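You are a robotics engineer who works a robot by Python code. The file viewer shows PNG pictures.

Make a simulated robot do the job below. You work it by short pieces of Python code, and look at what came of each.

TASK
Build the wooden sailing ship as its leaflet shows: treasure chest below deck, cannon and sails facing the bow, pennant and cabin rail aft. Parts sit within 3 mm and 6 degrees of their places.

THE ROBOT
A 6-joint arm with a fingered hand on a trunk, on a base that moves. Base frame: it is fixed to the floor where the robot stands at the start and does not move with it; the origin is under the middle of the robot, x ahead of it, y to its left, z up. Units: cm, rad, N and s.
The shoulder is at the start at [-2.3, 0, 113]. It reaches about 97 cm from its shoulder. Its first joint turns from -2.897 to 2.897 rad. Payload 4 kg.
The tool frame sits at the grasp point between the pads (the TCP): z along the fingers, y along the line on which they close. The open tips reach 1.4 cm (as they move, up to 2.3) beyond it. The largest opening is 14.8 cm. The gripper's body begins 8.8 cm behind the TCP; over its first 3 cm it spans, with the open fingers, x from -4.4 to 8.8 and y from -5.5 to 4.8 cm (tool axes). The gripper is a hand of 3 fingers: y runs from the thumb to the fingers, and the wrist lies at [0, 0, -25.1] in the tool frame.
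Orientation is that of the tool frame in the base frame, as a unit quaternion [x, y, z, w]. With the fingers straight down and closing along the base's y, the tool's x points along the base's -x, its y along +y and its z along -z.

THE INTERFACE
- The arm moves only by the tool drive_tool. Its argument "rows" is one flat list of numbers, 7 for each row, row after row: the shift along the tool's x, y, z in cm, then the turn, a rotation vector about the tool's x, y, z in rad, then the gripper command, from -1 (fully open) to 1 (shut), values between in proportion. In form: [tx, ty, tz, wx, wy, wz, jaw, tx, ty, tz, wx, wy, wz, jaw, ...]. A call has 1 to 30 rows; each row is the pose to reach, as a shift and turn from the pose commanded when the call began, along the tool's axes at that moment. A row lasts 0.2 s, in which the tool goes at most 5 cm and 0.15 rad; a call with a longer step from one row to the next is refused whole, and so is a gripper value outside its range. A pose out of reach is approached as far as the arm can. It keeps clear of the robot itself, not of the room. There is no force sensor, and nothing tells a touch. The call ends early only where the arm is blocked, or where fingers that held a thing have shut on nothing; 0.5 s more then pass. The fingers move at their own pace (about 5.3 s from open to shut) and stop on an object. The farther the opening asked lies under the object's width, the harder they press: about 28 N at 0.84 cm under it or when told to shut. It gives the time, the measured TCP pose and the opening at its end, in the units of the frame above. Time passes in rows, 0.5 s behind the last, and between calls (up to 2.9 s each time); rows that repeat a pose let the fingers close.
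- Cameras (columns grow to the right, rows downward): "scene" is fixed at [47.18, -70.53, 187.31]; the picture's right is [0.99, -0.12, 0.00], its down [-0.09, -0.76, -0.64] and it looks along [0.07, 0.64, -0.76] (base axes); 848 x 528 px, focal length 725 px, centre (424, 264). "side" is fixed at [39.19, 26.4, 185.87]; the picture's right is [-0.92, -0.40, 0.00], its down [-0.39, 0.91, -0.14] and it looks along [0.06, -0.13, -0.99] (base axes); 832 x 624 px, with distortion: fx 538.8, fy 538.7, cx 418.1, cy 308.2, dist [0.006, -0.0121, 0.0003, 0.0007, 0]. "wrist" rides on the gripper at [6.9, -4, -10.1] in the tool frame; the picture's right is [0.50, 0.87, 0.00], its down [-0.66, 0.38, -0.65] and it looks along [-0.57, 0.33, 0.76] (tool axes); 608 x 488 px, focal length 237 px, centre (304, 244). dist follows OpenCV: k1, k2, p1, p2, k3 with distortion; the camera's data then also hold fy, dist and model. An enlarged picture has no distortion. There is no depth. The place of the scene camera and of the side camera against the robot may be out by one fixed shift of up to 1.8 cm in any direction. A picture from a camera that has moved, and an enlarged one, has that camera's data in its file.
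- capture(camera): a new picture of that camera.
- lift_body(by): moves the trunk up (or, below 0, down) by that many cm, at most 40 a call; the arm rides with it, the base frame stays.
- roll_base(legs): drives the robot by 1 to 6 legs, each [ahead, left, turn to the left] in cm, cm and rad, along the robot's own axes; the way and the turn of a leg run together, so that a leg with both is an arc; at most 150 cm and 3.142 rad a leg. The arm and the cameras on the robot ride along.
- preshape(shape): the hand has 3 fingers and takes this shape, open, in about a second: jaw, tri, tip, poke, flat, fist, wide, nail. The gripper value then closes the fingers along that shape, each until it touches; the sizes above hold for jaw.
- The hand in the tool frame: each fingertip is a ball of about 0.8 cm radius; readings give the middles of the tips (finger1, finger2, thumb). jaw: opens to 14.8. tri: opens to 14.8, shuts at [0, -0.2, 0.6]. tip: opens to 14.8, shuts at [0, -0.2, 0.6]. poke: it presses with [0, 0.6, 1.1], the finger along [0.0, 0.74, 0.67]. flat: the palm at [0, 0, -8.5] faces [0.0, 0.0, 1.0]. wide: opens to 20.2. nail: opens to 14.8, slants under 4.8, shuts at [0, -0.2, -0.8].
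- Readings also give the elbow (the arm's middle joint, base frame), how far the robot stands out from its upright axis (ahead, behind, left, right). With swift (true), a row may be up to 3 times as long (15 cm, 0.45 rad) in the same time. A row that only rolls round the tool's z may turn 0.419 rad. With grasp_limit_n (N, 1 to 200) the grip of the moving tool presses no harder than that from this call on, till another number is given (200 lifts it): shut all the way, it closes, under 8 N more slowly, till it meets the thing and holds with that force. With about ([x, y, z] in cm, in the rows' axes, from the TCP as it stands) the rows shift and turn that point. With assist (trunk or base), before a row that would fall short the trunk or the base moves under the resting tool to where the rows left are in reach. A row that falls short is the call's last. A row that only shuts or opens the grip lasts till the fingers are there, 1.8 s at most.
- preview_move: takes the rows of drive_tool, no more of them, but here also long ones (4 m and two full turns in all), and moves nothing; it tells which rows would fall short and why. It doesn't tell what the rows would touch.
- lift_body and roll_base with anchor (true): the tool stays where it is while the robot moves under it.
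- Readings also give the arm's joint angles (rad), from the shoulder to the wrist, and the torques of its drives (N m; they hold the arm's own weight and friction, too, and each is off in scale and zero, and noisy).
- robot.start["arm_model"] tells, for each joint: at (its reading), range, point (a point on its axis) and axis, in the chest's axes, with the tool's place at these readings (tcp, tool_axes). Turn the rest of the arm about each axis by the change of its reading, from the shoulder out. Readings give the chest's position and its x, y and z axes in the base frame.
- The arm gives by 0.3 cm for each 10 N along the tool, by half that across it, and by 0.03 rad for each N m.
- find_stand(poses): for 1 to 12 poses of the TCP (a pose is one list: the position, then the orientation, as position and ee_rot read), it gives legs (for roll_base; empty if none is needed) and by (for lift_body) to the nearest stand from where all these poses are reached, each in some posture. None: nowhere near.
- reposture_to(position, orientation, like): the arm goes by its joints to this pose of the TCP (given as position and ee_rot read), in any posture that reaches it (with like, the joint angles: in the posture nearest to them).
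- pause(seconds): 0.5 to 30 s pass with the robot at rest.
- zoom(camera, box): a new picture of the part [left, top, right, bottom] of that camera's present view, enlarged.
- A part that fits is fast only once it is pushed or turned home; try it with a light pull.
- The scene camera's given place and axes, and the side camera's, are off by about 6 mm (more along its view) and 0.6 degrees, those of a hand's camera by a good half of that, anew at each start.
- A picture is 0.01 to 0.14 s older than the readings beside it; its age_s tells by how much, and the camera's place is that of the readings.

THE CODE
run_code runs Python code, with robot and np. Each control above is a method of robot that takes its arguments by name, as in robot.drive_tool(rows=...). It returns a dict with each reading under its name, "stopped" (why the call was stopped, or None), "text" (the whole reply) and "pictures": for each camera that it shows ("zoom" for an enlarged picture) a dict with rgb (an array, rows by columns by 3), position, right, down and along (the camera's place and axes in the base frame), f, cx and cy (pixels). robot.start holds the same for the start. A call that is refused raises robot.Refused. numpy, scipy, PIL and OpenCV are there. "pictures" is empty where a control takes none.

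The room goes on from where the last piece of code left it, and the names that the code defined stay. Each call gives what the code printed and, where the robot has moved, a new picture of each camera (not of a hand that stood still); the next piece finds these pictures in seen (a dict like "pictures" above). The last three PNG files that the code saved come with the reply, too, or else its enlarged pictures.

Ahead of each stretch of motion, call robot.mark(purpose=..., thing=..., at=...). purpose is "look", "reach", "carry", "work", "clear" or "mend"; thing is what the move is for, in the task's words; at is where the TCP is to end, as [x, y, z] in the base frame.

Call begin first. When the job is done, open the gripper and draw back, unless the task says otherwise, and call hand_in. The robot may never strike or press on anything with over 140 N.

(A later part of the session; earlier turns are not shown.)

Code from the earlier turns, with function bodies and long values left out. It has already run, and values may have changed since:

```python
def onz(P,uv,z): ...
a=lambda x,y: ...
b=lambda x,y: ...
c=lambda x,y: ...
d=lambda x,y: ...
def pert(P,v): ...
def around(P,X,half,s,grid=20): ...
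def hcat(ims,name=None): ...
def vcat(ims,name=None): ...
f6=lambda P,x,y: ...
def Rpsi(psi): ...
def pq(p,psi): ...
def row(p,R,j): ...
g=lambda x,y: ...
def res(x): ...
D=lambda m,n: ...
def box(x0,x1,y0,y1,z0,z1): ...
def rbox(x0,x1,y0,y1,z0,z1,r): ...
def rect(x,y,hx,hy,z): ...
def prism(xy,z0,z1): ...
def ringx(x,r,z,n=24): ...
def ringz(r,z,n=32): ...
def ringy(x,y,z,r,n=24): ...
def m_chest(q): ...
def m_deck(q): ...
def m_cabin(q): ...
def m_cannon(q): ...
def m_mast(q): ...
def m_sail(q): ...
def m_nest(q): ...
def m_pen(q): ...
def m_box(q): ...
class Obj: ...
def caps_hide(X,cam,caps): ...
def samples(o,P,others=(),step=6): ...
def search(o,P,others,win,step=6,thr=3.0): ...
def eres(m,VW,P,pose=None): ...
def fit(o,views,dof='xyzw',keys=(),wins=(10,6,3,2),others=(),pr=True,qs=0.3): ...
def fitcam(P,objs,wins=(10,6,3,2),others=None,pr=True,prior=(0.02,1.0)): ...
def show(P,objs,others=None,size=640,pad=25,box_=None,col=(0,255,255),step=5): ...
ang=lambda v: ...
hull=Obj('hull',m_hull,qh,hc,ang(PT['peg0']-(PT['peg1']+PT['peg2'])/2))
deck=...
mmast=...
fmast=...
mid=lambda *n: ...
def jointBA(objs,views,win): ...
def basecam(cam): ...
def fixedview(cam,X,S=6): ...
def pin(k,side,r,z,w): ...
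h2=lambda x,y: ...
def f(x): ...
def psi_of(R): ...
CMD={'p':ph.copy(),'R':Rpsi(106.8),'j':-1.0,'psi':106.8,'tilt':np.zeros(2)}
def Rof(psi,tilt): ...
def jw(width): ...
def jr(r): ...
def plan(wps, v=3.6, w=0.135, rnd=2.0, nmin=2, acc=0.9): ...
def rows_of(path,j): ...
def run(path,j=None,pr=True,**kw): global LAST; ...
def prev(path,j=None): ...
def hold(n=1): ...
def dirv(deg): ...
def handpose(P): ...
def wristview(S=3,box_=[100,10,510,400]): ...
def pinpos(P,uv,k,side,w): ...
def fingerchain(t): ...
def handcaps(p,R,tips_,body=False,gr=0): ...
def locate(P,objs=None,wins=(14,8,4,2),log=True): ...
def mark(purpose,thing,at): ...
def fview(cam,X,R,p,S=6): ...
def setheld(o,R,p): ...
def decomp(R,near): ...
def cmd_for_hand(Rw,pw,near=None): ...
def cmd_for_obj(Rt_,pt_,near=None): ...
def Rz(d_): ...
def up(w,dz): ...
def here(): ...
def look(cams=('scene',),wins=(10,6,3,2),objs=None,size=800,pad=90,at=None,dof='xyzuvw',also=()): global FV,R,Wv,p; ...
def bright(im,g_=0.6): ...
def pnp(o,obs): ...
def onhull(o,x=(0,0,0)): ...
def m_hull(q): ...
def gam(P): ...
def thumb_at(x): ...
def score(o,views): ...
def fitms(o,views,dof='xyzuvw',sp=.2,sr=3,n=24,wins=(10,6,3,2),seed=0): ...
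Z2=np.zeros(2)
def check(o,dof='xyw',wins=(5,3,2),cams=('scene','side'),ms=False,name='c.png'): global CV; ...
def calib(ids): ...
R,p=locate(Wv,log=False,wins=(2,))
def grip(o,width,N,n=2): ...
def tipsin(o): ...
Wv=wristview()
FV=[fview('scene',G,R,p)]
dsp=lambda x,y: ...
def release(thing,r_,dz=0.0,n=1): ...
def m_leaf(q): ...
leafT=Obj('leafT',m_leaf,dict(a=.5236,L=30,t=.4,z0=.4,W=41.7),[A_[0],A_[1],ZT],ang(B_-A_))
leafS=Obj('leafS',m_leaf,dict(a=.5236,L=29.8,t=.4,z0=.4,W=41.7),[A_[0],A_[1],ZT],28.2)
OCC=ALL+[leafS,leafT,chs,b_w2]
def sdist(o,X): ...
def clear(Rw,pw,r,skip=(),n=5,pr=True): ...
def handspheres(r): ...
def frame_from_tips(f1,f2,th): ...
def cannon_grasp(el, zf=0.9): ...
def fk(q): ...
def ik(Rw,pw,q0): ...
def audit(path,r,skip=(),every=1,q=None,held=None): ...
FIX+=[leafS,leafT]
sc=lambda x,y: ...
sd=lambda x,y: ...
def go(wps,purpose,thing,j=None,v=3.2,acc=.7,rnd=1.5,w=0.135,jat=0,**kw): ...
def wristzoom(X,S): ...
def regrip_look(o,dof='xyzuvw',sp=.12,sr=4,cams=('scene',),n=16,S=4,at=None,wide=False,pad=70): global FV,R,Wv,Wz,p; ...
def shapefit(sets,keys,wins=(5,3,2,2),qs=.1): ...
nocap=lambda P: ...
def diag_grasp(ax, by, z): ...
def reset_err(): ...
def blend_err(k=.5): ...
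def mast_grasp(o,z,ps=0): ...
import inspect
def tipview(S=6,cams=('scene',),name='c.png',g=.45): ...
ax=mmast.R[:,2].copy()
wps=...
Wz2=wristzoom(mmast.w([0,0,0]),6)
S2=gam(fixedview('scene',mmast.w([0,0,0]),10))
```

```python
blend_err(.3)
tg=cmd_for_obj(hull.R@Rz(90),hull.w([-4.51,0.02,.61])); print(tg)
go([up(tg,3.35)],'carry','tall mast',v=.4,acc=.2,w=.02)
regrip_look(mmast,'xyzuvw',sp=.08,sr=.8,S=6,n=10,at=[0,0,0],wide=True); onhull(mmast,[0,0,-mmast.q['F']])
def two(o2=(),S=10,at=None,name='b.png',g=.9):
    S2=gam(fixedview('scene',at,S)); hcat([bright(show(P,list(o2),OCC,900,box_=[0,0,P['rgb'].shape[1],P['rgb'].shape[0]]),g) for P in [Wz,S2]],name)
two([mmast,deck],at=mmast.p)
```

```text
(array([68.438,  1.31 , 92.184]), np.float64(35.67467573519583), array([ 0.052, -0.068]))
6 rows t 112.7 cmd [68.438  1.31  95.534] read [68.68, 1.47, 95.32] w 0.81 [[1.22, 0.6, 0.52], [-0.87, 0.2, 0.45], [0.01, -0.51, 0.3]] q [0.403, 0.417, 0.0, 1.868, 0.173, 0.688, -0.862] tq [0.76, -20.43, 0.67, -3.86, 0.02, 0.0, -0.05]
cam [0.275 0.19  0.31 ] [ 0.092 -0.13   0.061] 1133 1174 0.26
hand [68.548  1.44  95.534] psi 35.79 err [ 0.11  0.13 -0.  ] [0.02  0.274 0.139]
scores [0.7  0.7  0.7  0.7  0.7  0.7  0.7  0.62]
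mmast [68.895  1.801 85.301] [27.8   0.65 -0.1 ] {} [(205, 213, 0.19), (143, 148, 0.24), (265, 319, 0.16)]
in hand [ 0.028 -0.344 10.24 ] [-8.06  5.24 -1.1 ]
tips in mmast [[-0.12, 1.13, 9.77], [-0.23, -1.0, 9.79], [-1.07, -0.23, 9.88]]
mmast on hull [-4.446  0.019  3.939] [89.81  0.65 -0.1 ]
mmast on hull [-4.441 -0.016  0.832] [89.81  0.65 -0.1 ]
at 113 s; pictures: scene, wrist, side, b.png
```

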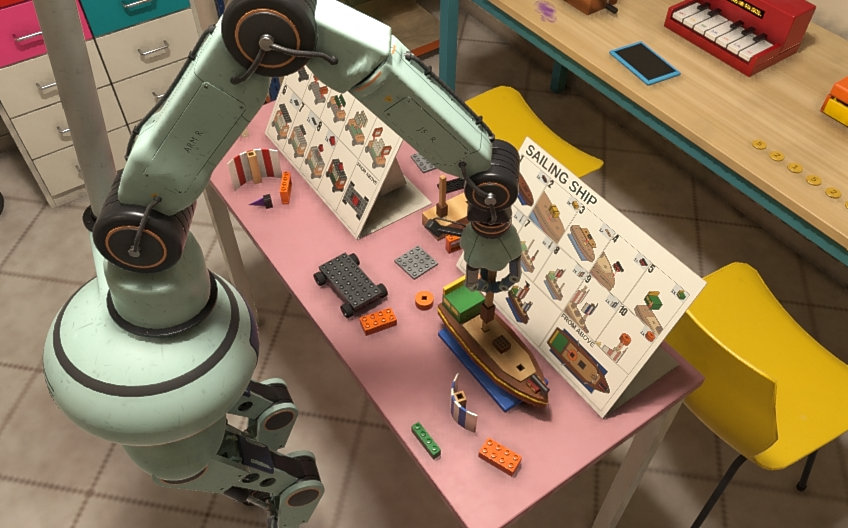

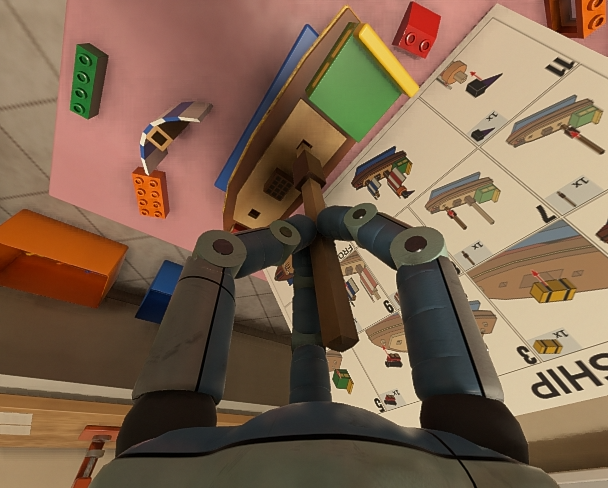

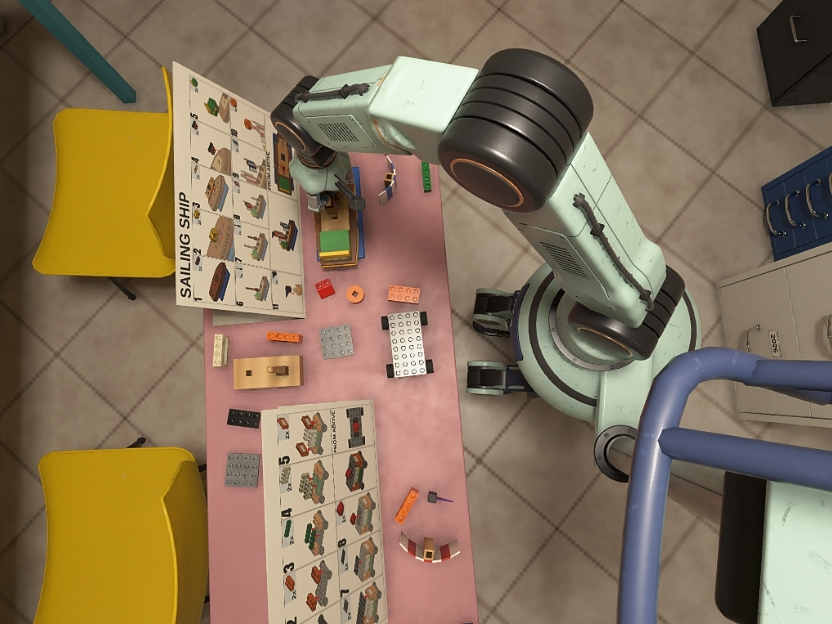

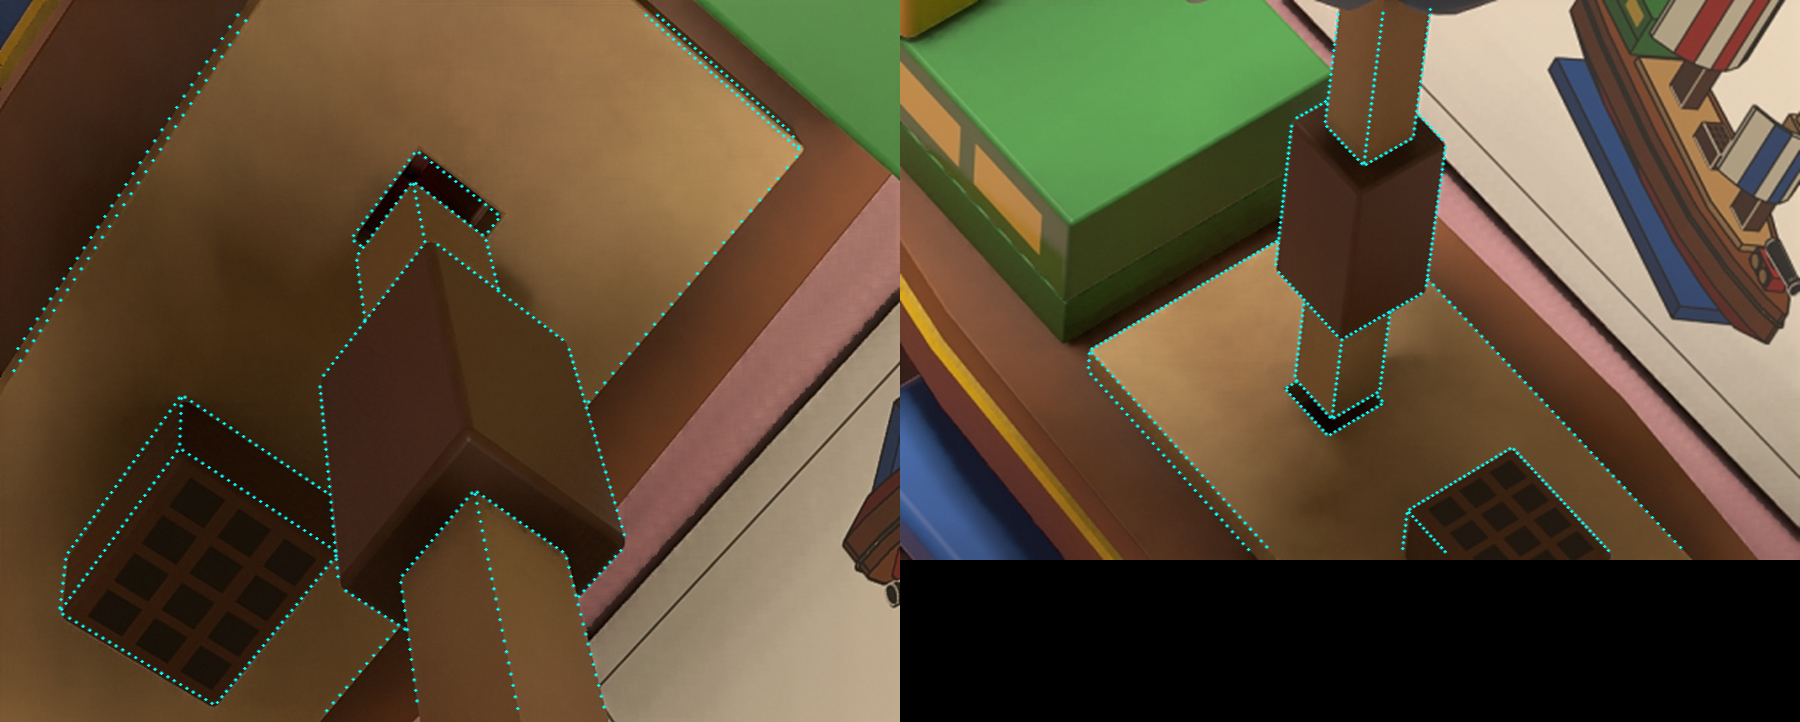

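```python
blend_err(.2)
tg=cmd_for_obj(hull.R@Rz(90),hull.w([-4.51,0.02,.61])); print(tg)
go([up(tg,2.9),up(tg,0.0)],'carry','tall mast',v=.45,acc=.15,rnd=.05,w=.03)
regrip_look(mmast,'xyzuvw',sp=.08,sr=.8,S=6,n=10,at=[0,0,1],wide=True); onhull(mmast,[0,0,-mmast.q['F']])
two([mmast,deck],at=mmast.p)
```

```text
(array([68.336,  1.301, 92.195]), np.float64(35.89594554765952), array([ 0.059, -0.076]))
11 rows t 115.4 cmd [68.336  1.301 92.195] read [68.41, 1.28, 92.05] w 0.73 [[1.24, 0.53, 0.39], [-0.82, 0.29, 0.5], [0.0, -0.66, 0.39]] q [0.405, 0.469, 0.0, 1.899, 0.211, 0.599, -0.904] tq [0.98, -20.06, 0.7, -3.09, 0.06, -0.12, -0.07]
cam [ 0.018 -0.109 -0.195] [-0.146  0.003  0.062] 1189 1237 0.24
hand [68.29   1.403 92.276] psi 35.79 err [-0.046  0.101  0.081] [ 0.035  0.11  -0.084]
scores [0.63 0.63 0.62 0.62 0.62 0.62 0.57 0.56]
mmast [68.842  1.888 82.047] [27.74 -0.66 -0.12] {} [(170, 183, 0.37), (105, 109, 0.2), (238, 296, 0.13)]
in hand [ 0.015 -0.24  10.253] [-8.1   4.68 -1.19]
tips in mmast [[-0.22, 1.12, 9.9], [-0.15, -0.95, 9.75], [-1.22, -0.28, 9.79]]
mmast on hull [-4.548  0.014  0.685] [89.75 -0.66 -0.12]
mmast on hull [-4.541  0.05  -2.422] [89.75 -0.66 -0.12]
at 115 s; pictures: scene, wrist, side, b.png
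```

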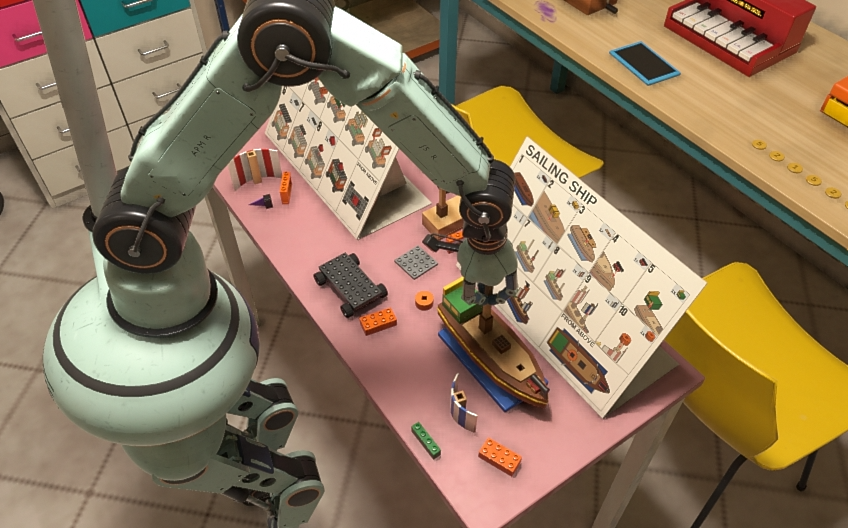

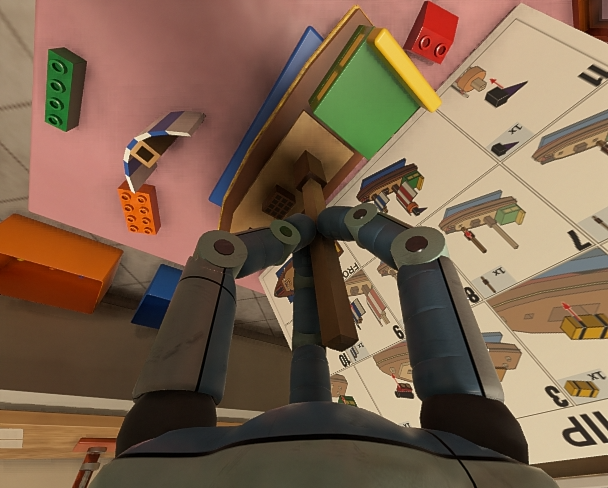

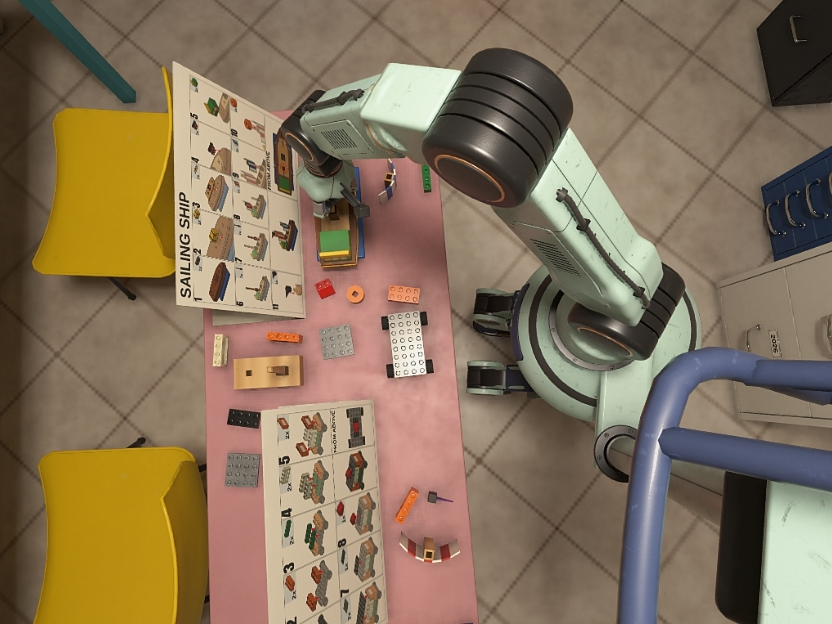

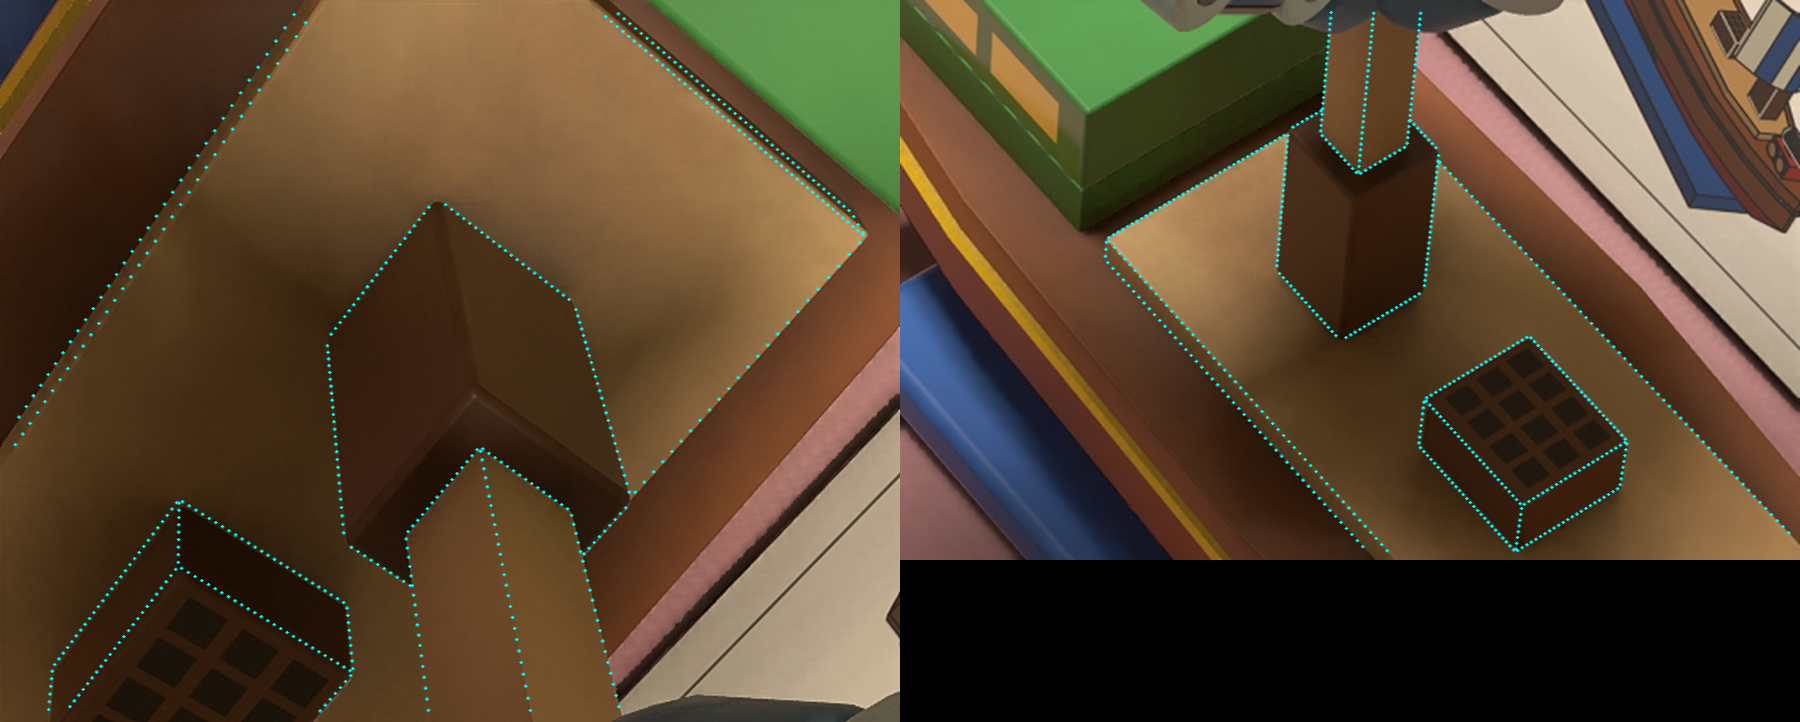

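```python
release('tall mast',2.6)
regrip_look(mmast,'xyzuvw',sp=.05,sr=.6,S=6,n=8,at=[0,0,1],wide=True); FIX.append(mmast)
for ps in (-90,-60,-30,0,30,60,90):
    Rg,pg=mast_grasp(fmast,7.0,ps); print(ps,[clear(Rg,pg+[0,0,dz],2.6,pr=False)[:2] for dz in (0,3,6)])
CV=[gam(fixedview(c_,fmast.w([0,0,5]),8)) for c_ in ('scene','side')]
hcat([bright(show(P,[fmast],OCC,900,60),.8) for P in CV],'c.png')
```

```text
1 rows t 116.5 cmd [68.336  1.301 92.195] read [68.41, 1.29, 92.05] w 3.54 [[2.25, 1.27, 0.56], [-2.37, 1.27, 0.58], [0.04, -2.63, 0.63]] q [0.407, 0.469, 0.0, 1.899, 0.211, 0.599, -0.904] tq [1.04, -20.6, 0.78, -3.49, -0.04, -0.03, -0.05]
cam [0.005 0.018 0.001] [0.001 0.005 0.   ] 1230 1283 0.24
hand [68.288  1.408 92.274] psi 35.79 err [-0.048  0.107  0.079] [ 0.04   0.128 -0.083]
scores [0.66 0.65 0.65 0.6  0.59 0.59 0.59 0.59]
mmast [68.859  1.882 81.971] [29.34  0.01 -0.06] {} [(167, 184, 0.39), (126, 143, 0.2), (287, 353, 0.1)]
tips in mmast [[0.32, 2.24, 9.88], [0.85, -2.35, 9.83], [-3.28, -0.39, 9.43]]
mmast on hull [-4.534  0.026  0.609] [91.35  0.01 -0.06]
-90 [[(0.93, 'fmast', 'f10'), (2.68, 'leafT', 'body')], [(0.93, 'fmast', 'f20'), (2.27, 'leafT', 'body')], [(1.96, 'fmast', 'f20'), (2.42, 'leafT', 'body')]]
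-60 [[(0.82, 'fmast', 'th0'), (2.7, 'leafT', 'body')], [(0.82, 'fmast', 'th0'), (2.27, 'leafT', 'body')], [(1.84, 'leafT', 'th1'), (1.88, 'fmast', 'th0')]]
-30 [[(0.82, 'fmast', 'th0'), (1.57, 'leafT', 'cam')], [(0.07, 'leafT', 'cam'), (0.82, 'fmast', 'th0')], [(0.73, 'leafT', 'cam'), (1.88, 'fmast', 'th0')]]
0 [[(-1.68, 'leafT', 'cam'), (0.93, 'fmast', 'f10')], [(-0.19, 'leafT', 'cam'), (0.93, 'fmast', 'f10')], [(1.33, 'leafT', 'cam'), (1.96, 'fmast', 'f10')]]
30 [[(0.82, 'fmast', 'th0'), (1.94, 'leafT', 'cam')], [(0.82, 'fmast', 'th0'), (2.12, 'leafT', 'body')], [(1.88, 'fmast', 'th0'), (2.28, 'leafT', 'body')]]
60 [[(0.82, 'fmast', 'th0'), (2.5, 'leafT', 'body')], [(0.83, 'fmast', 'th0'), (2.07, 'leafT', 'body')], [(1.87, 'leafT', 'f11'), (1.89, 'fmast', 'th0')]]
90 [[(0.93, 'fmast', 'f20'), (2.47, 'leafT', 'body')], [(0.93, 'fmast', 'f10'), (2.04, 'leafT', 'body')], [(1.96, 'fmast', 'f10'), (2.2, 'leafT', 'body')]]
at 117 s; pictures: scene, wrist, side, b.png, c.png
```

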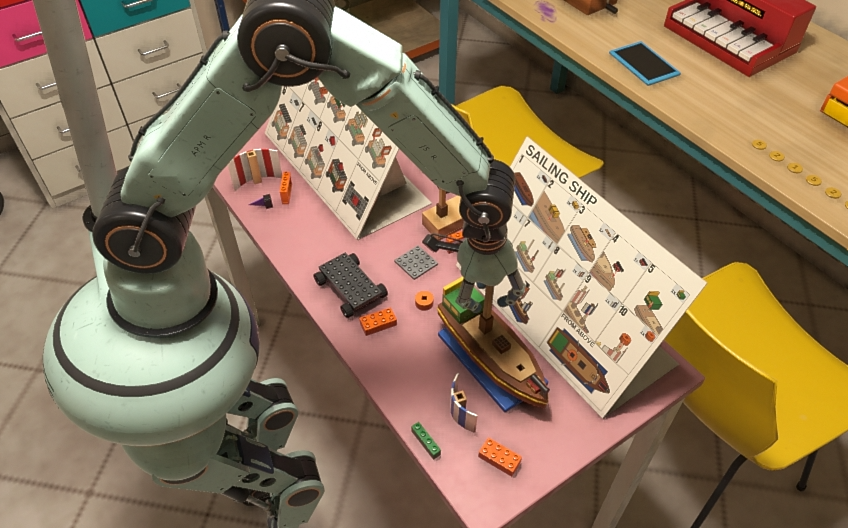

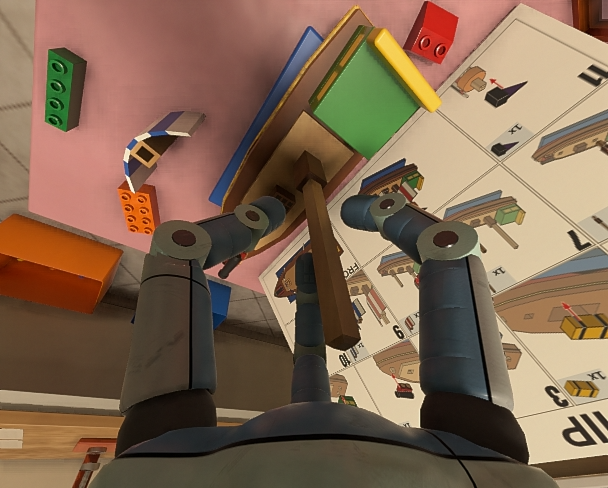

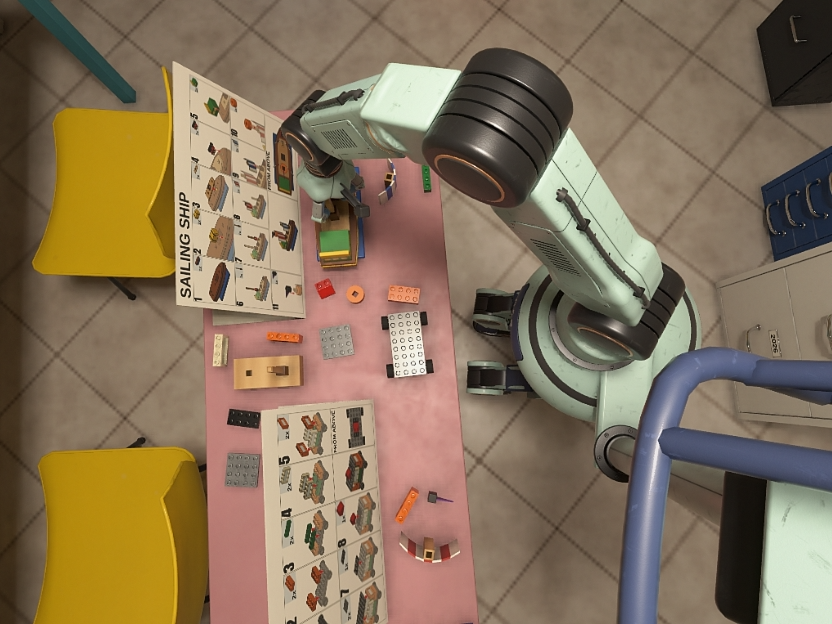

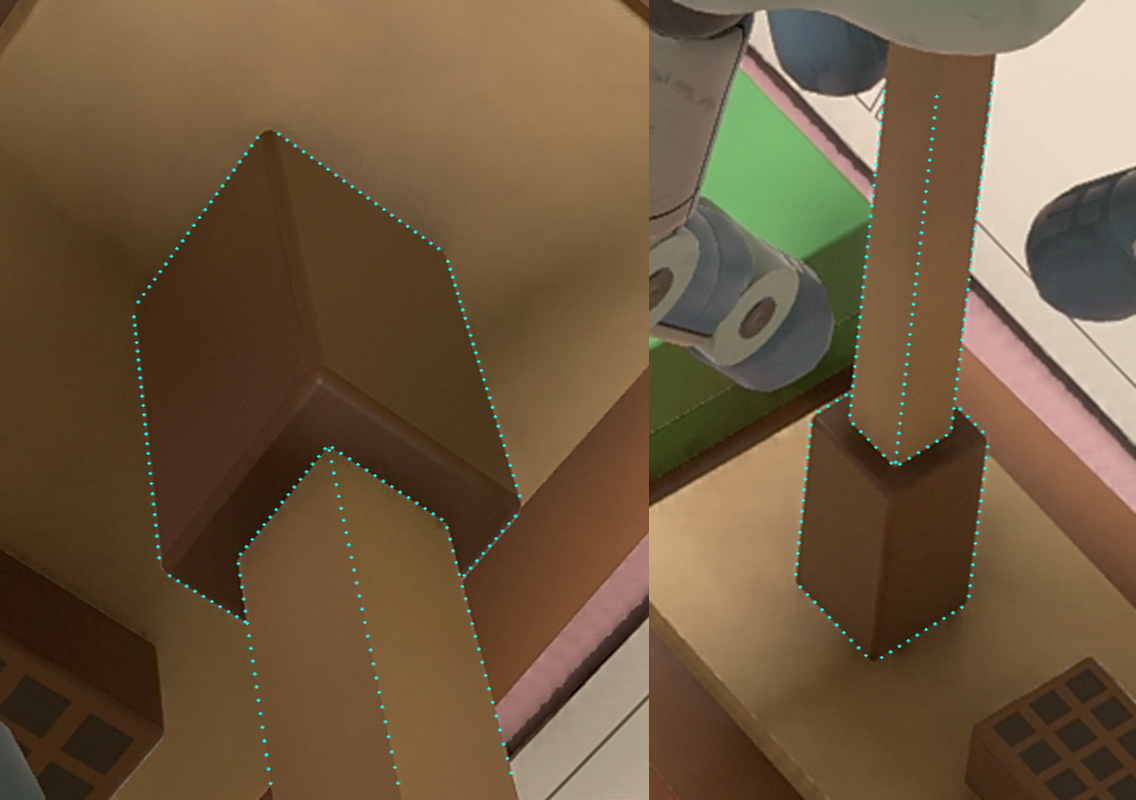

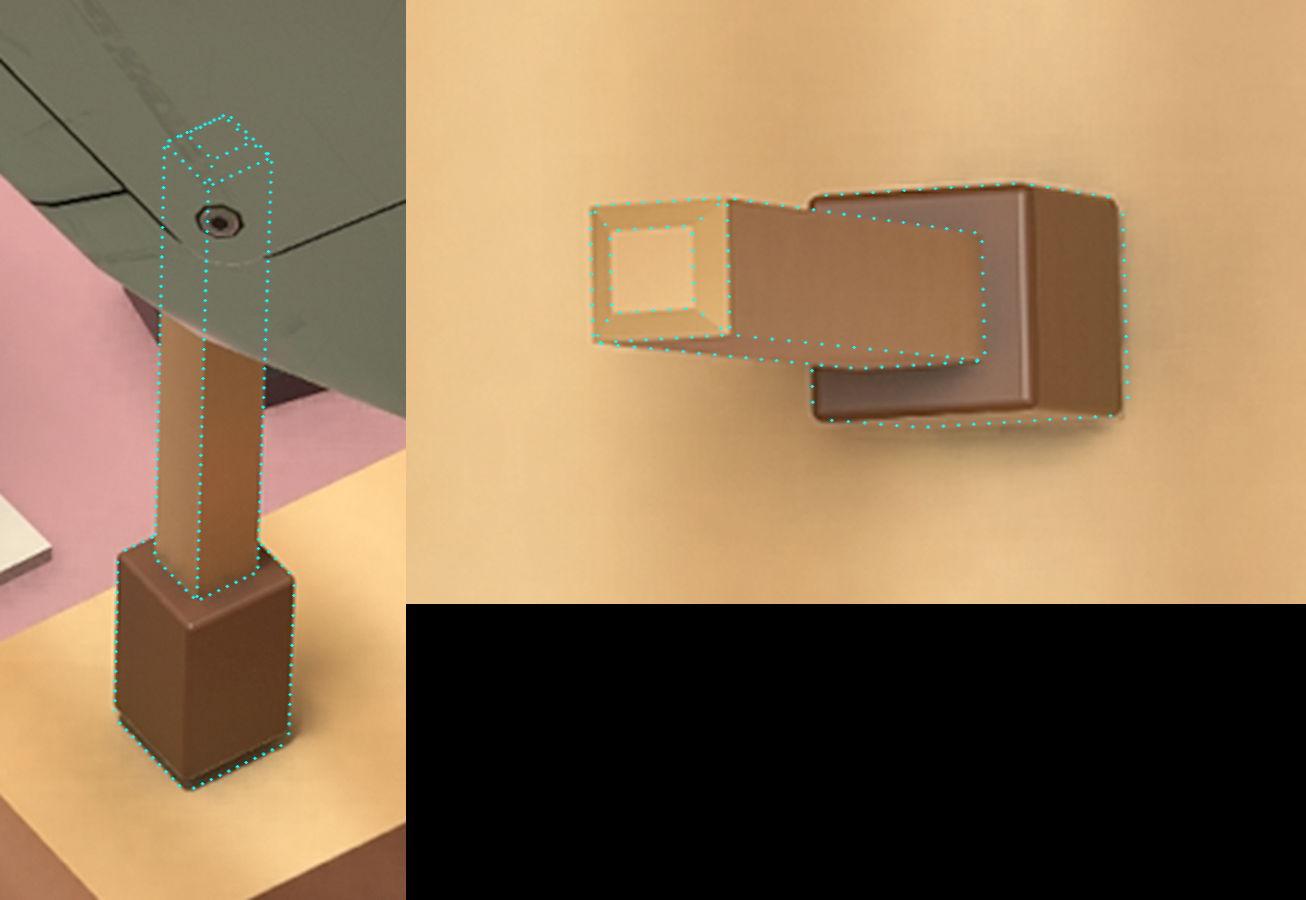

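```python
fmast.p=fmast.p+[0,0,.2]; fmast.q.update(ch=3.02,H=10.82,F=3.1,cw=.898); fmast.build()
reset_err()
Rg,pg=fmast.R@Rpsi(60),fmast.w([-.12,0,7.5+.6]); tg=cmd_for_hand(Rg,pg); print(tg)
m0=mmast.w([0,0,0]); 
wps=[(np.r_[m0[:2]-[.1,.15],100.8],42,CMD['tilt']*.3),(np.array([66.8,12,101.5]),58,Z2),(np.array([65.3,27,97.5]),80,Z2),up(tg,6.5),tg]
path=plan(wps,v=3.0,acc=.5,rnd=1.1); print(len(path)); audit(path,2.6)
```

```text
(array([65.451, 33.731, 87.053]), np.float64(86.95976408174867), array([-0.001, -0.   ]))
23
0 [68.3  1.3 92.4 36.1] [ 0.4   0.47  1.89  0.2   0.61 -0.9 ] [(0.9, 'mmast', 'f10'), (6.57, 'cabin', 'f10')] 
1 [68.4  1.3 93.2 36.6] [ 0.4   0.45  1.88  0.19  0.63 -0.89] [(0.91, 'mmast', 'f20'), (7.26, 'cabin', 'f10')] 
2 [68.4  1.4 94.4 37.4] [ 0.4   0.44  1.87  0.17  0.67 -0.88] [(0.86, 'mmast', 'f20'), (8.42, 'cabin', 'f10')] 
3 [68.5  1.5 96.  38.6] [ 0.39  0.41  1.85  0.14  0.72 -0.88] [(0.8, 'mmast', 'f20'), (10.0, 'cabin', 'f10')] 
4 [68.6  1.6 98.2 40.1] [ 0.39  0.38  1.82  0.12  0.79 -0.87] [(0.71, 'mmast', 'f20'), (11.87, 'cabin', 'f10')] 
5 [ 68.7   2.1 100.4  42.4] [ 0.37  0.36  1.79  0.09  0.86 -0.87] [(1.34, 'mmast', 'f20'), (13.61, 'cabin', 'f10')] 
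6 [ 68.2   4.6 101.   46.4] [ 0.32  0.34  1.79  0.07  0.87 -0.88] [(1.8, 'mmast', 'th0'), (13.42, 'cabin', 'f10')] 
7 [ 67.7   7.4 101.2  50.8] [ 0.26  0.33  1.8   0.05  0.88 -0.88] [(3.35, 'mmast', 'f20'), (13.27, 'cabin', 'f10')] 
8 [ 67.1  10.2 101.4  55.2] [ 0.19  0.32  1.81  0.03  0.89 -0.88] [(5.58, 'mmast', 'f20'), (13.49, 'cabin', 'th0')] 
9 [ 66.7  13.  101.2  59.5] [ 0.13  0.32  1.81  0.02  0.89 -0.89] [(7.75, 'mmast', 'f2j'), (13.08, 'leafS', 'f2j')] 
10 [ 66.4  15.8 100.5  63.6] [ 0.07  0.34  1.8   0.01  0.87 -0.89] [(9.83, 'mmast', 'thj'), (11.72, 'leafS', 'f2j')] 
11 [66.1 18.6 99.7 67.6] [ 0.01  0.36  1.8   0.    0.86 -0.9 ] [(10.35, 'leafS', 'f2j'), (11.66, 'mmast', 'th1')] 
12 [65.9 21.4 99.  71.7] [-0.04  0.38  1.78 -0.01  0.85 -0.91] [(9.0, 'leafS', 'f2j'), (11.1, 'fmast', 'f1j')] 
13 [65.6 24.1 98.3 75.8] [-0.1   0.41  1.76 -0.02  0.85 -0.92] [(7.79, 'leafS', 'f2j'), (8.86, 'fmast', 'f10')] 
14 [65.4 26.9 97.4 79.7] [-0.15  0.44  1.73 -0.03  0.85 -0.93] [(6.97, 'fmast', 'f10'), (7.25, 'leafS', 'f2j')] 
15 [65.4 29.4 96.1 82.5] [-0.2   0.49  1.69 -0.03  0.84 -0.93] [(4.96, 'leafT', 'f1j'), (5.3, 'fmast', 'f10')] 
16 [65.4 31.9 94.6 85. ] [-0.24  0.54  1.65 -0.04  0.83 -0.93] [(2.76, 'leafT', 'f1j'), (3.44, 'fmast', 'f20')] 
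17 [65.4 33.5 92.9 86.8] [-0.26  0.59  1.62 -0.05  0.81 -0.93] [(1.78, 'leafT', 'f11'), (2.25, 'fmast', 'f10')] 
18 [65.5 33.7 90.9 87. ] [-0.26  0.62  1.62 -0.05  0.78 -0.93] [(0.95, 'fmast', 'f10'), (2.12, 'leafT', 'body')] 
19 [65.5 33.7 89.2 87. ] [-0.26  0.65  1.62 -0.05  0.74 -0.93] [(0.93, 'fmast', 'f10'), (2.11, 'leafT', 'body')] 
20 [65.5 33.7 88.  87. ] [-0.26  0.67  1.62 -0.05  0.72 -0.93] [(0.93, 'fmast', 'f10'), (2.2, 'leafT', 'body')] 
21 [65.5 33.7 87.3 87. ] [-0.26  0.69  1.62 -0.05  0.71 -0.93] [(0.93, 'fmast', 'f10'), (2.32, 'leafT', 'body')] 
22 [65.5 33.7 87.1 87. ] [-0.26  0.69  1.62 -0.05  0.7  -0.93] [(0.93, 'fmast', 'th0'), (2.37, 'leafT', 'body')]
at 117 s; pictures: none, as the robot has not moved
```

```python
wps[0]=(np.r_[m0[:2]-[.1,.15],101.3],42,CMD['tilt']*.3)
go(wps,'reach','short mast',v=3.0,acc=.5,rnd=1.1)
FIX[:]=FIX+[leafS,leafT]
regrip_look(fmast,'xyzuvw',sp=.05,sr=.6,S=0,n=6,at=[0,0,4])
check(mmast,'xyzuvw',name=None)
```

```text
23 rows t 121.4 cmd [65.451 33.731 87.053] read [65.51, 33.88, 86.8] w 3.53 [[2.26, 1.29, 0.63], [-2.33, 1.25, 0.66], [0.04, -2.63, 0.63]] q [-0.265, 0.693, 0.0, 1.62, -0.054, 0.71, -0.918] tq [-0.6, -24.94, 0.61, -3.51, -0.12, -0.04, -0.09]
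cam [-0.249  0.346 -0.221] [-0.007  0.175  0.063] 730 775 0.22
hand [65.399 33.924 87.074] psi 86.74 err [-0.053  0.192  0.021] [-0.249  0.346 -0.221]
scores [0.72 0.72 0.72 0.72 0.72 0.72]
fmast [65.566 33.879 78.969] [26.88 -0.03 -0.01] {} [(175, 185, 0.16), (57, 57, 0.27)]
tips in fmast [[-1.44, 2.36, 7.48], [2.51, 0.02, 7.42], [-1.48, -2.14, 7.49]]
fmast on hull [-34.333  12.136  -2.393] [88.89 -0.03 -0.01]
mmast [68.851  1.86  81.983] [29.61 -0.05 -0.01] {} [(170, 171, 0.15), (155, 158, 0.13)]
mmast on hull [-4.518  0.009  0.621] [91.62 -0.05 -0.01]
at 121 s; pictures: scene, wrist, side, b.png
```

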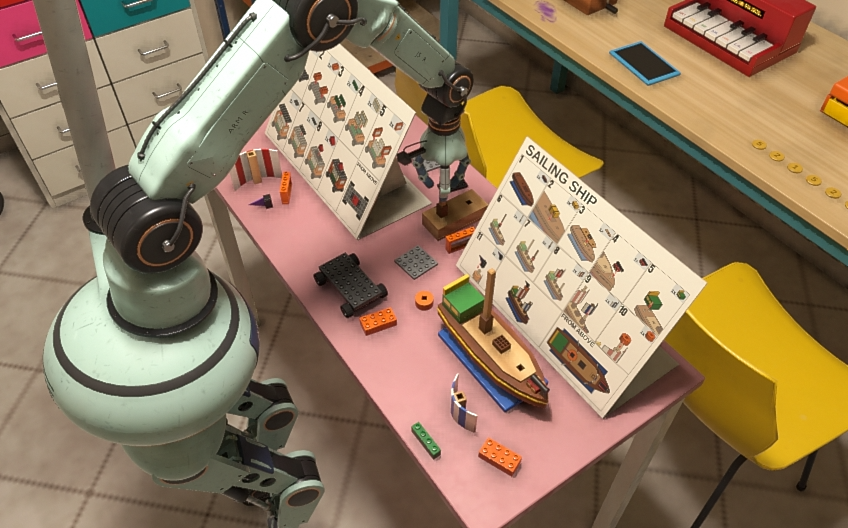

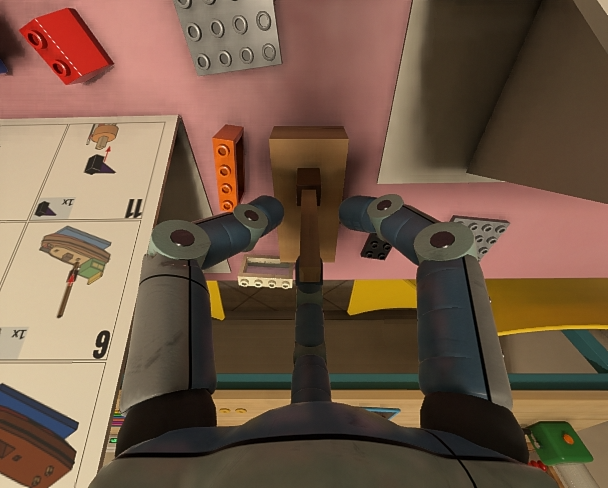

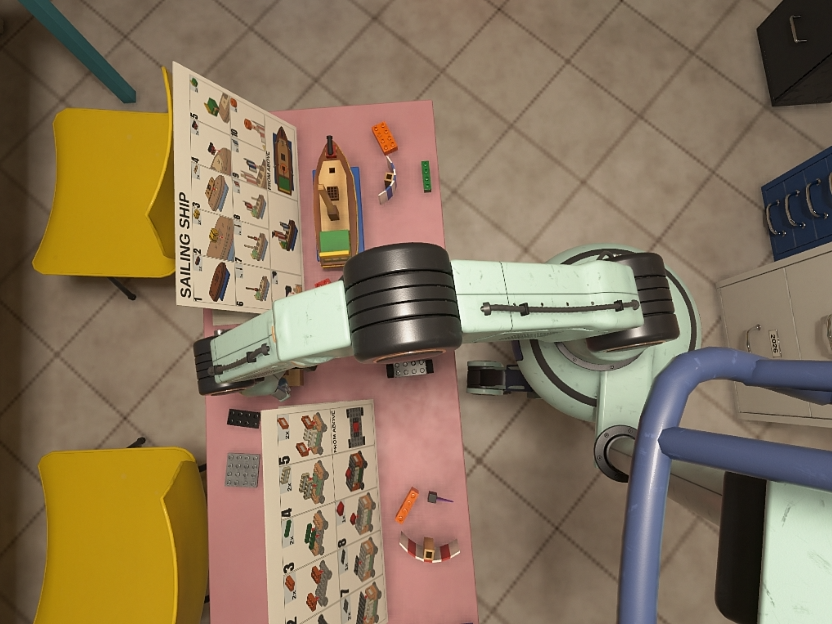

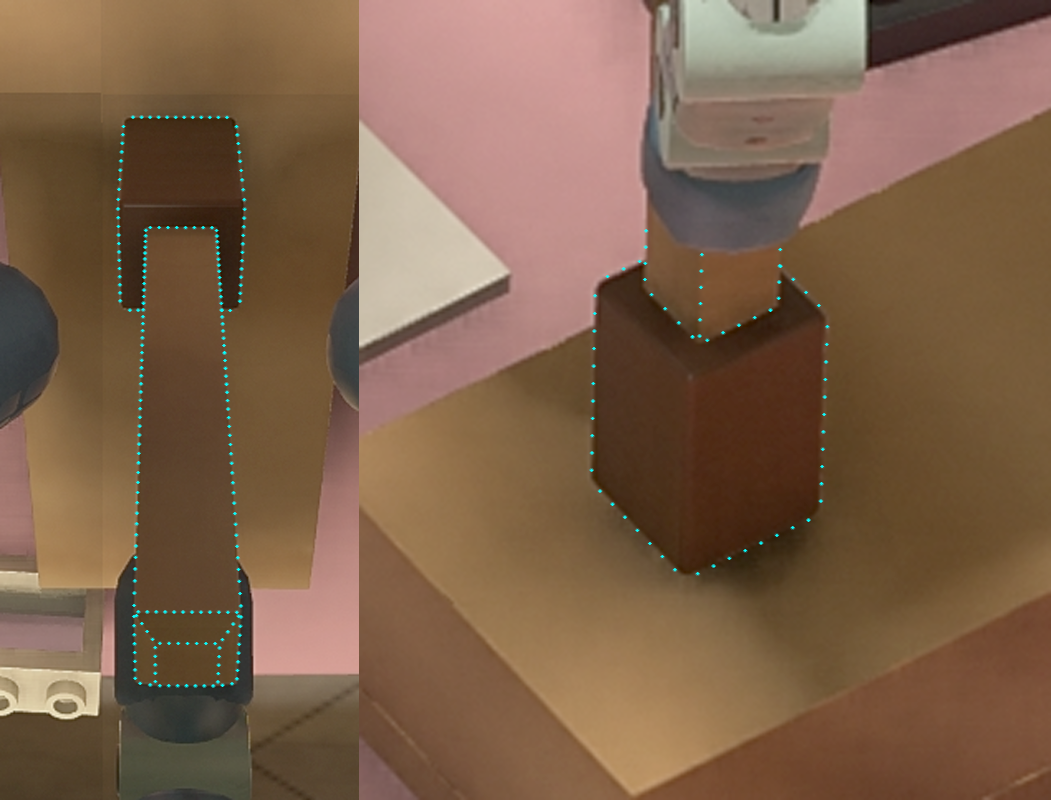

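```python
mark('reach','short mast',CMD['p'])
r_=grip(fmast,0.6,6,n=3)
regrip_look(fmast,'xyzuvw',sp=.1,sr=1.5,S=0,n=16,at=[0,0,4])
```

```text
in hand [-0.213  0.007  8.103] [-59.86  -0.45   0.09]
3 rows t 123.0 cmd [65.451 33.731 87.053] read [65.51, 33.89, 86.82] w 0.91 [[1.09, 0.58, 0.45], [-0.97, 0.65, 0.65], [-0.01, -1.19, 0.57]] q [-0.265, 0.693, 0.0, 1.621, -0.054, 0.709, -0.918] tq [-0.55, -24.36, 0.79, -3.51, -0.01, 0.01, -0.1]
cam [ 0.019 -0.169  0.017] [-0.056  0.002  0.007] 654 685 0.18
hand [65.371 33.931 87.103] psi 86.76 err [-0.08  0.2   0.05] [-0.23   0.176 -0.204]
scores [0.67 0.67 0.67 0.67 0.67 0.67 0.66 0.66]
fmast [65.541 33.954 79.06 ] [26.01 -0.82 -0.45] {} [(175, 188, 0.26), (64, 64, 0.32)]
in hand [-0.188  0.07   8.042] [-60.75  -1.07  -0.28]
tips in fmast [[-0.72, 1.03, 7.61], [1.1, 0.09, 7.37], [-0.63, -1.05, 7.48]]
fmast on hull [-34.411  12.149  -2.302] [88.02 -0.82 -0.45]
at 123 s; pictures: scene, wrist, side, b.png
```

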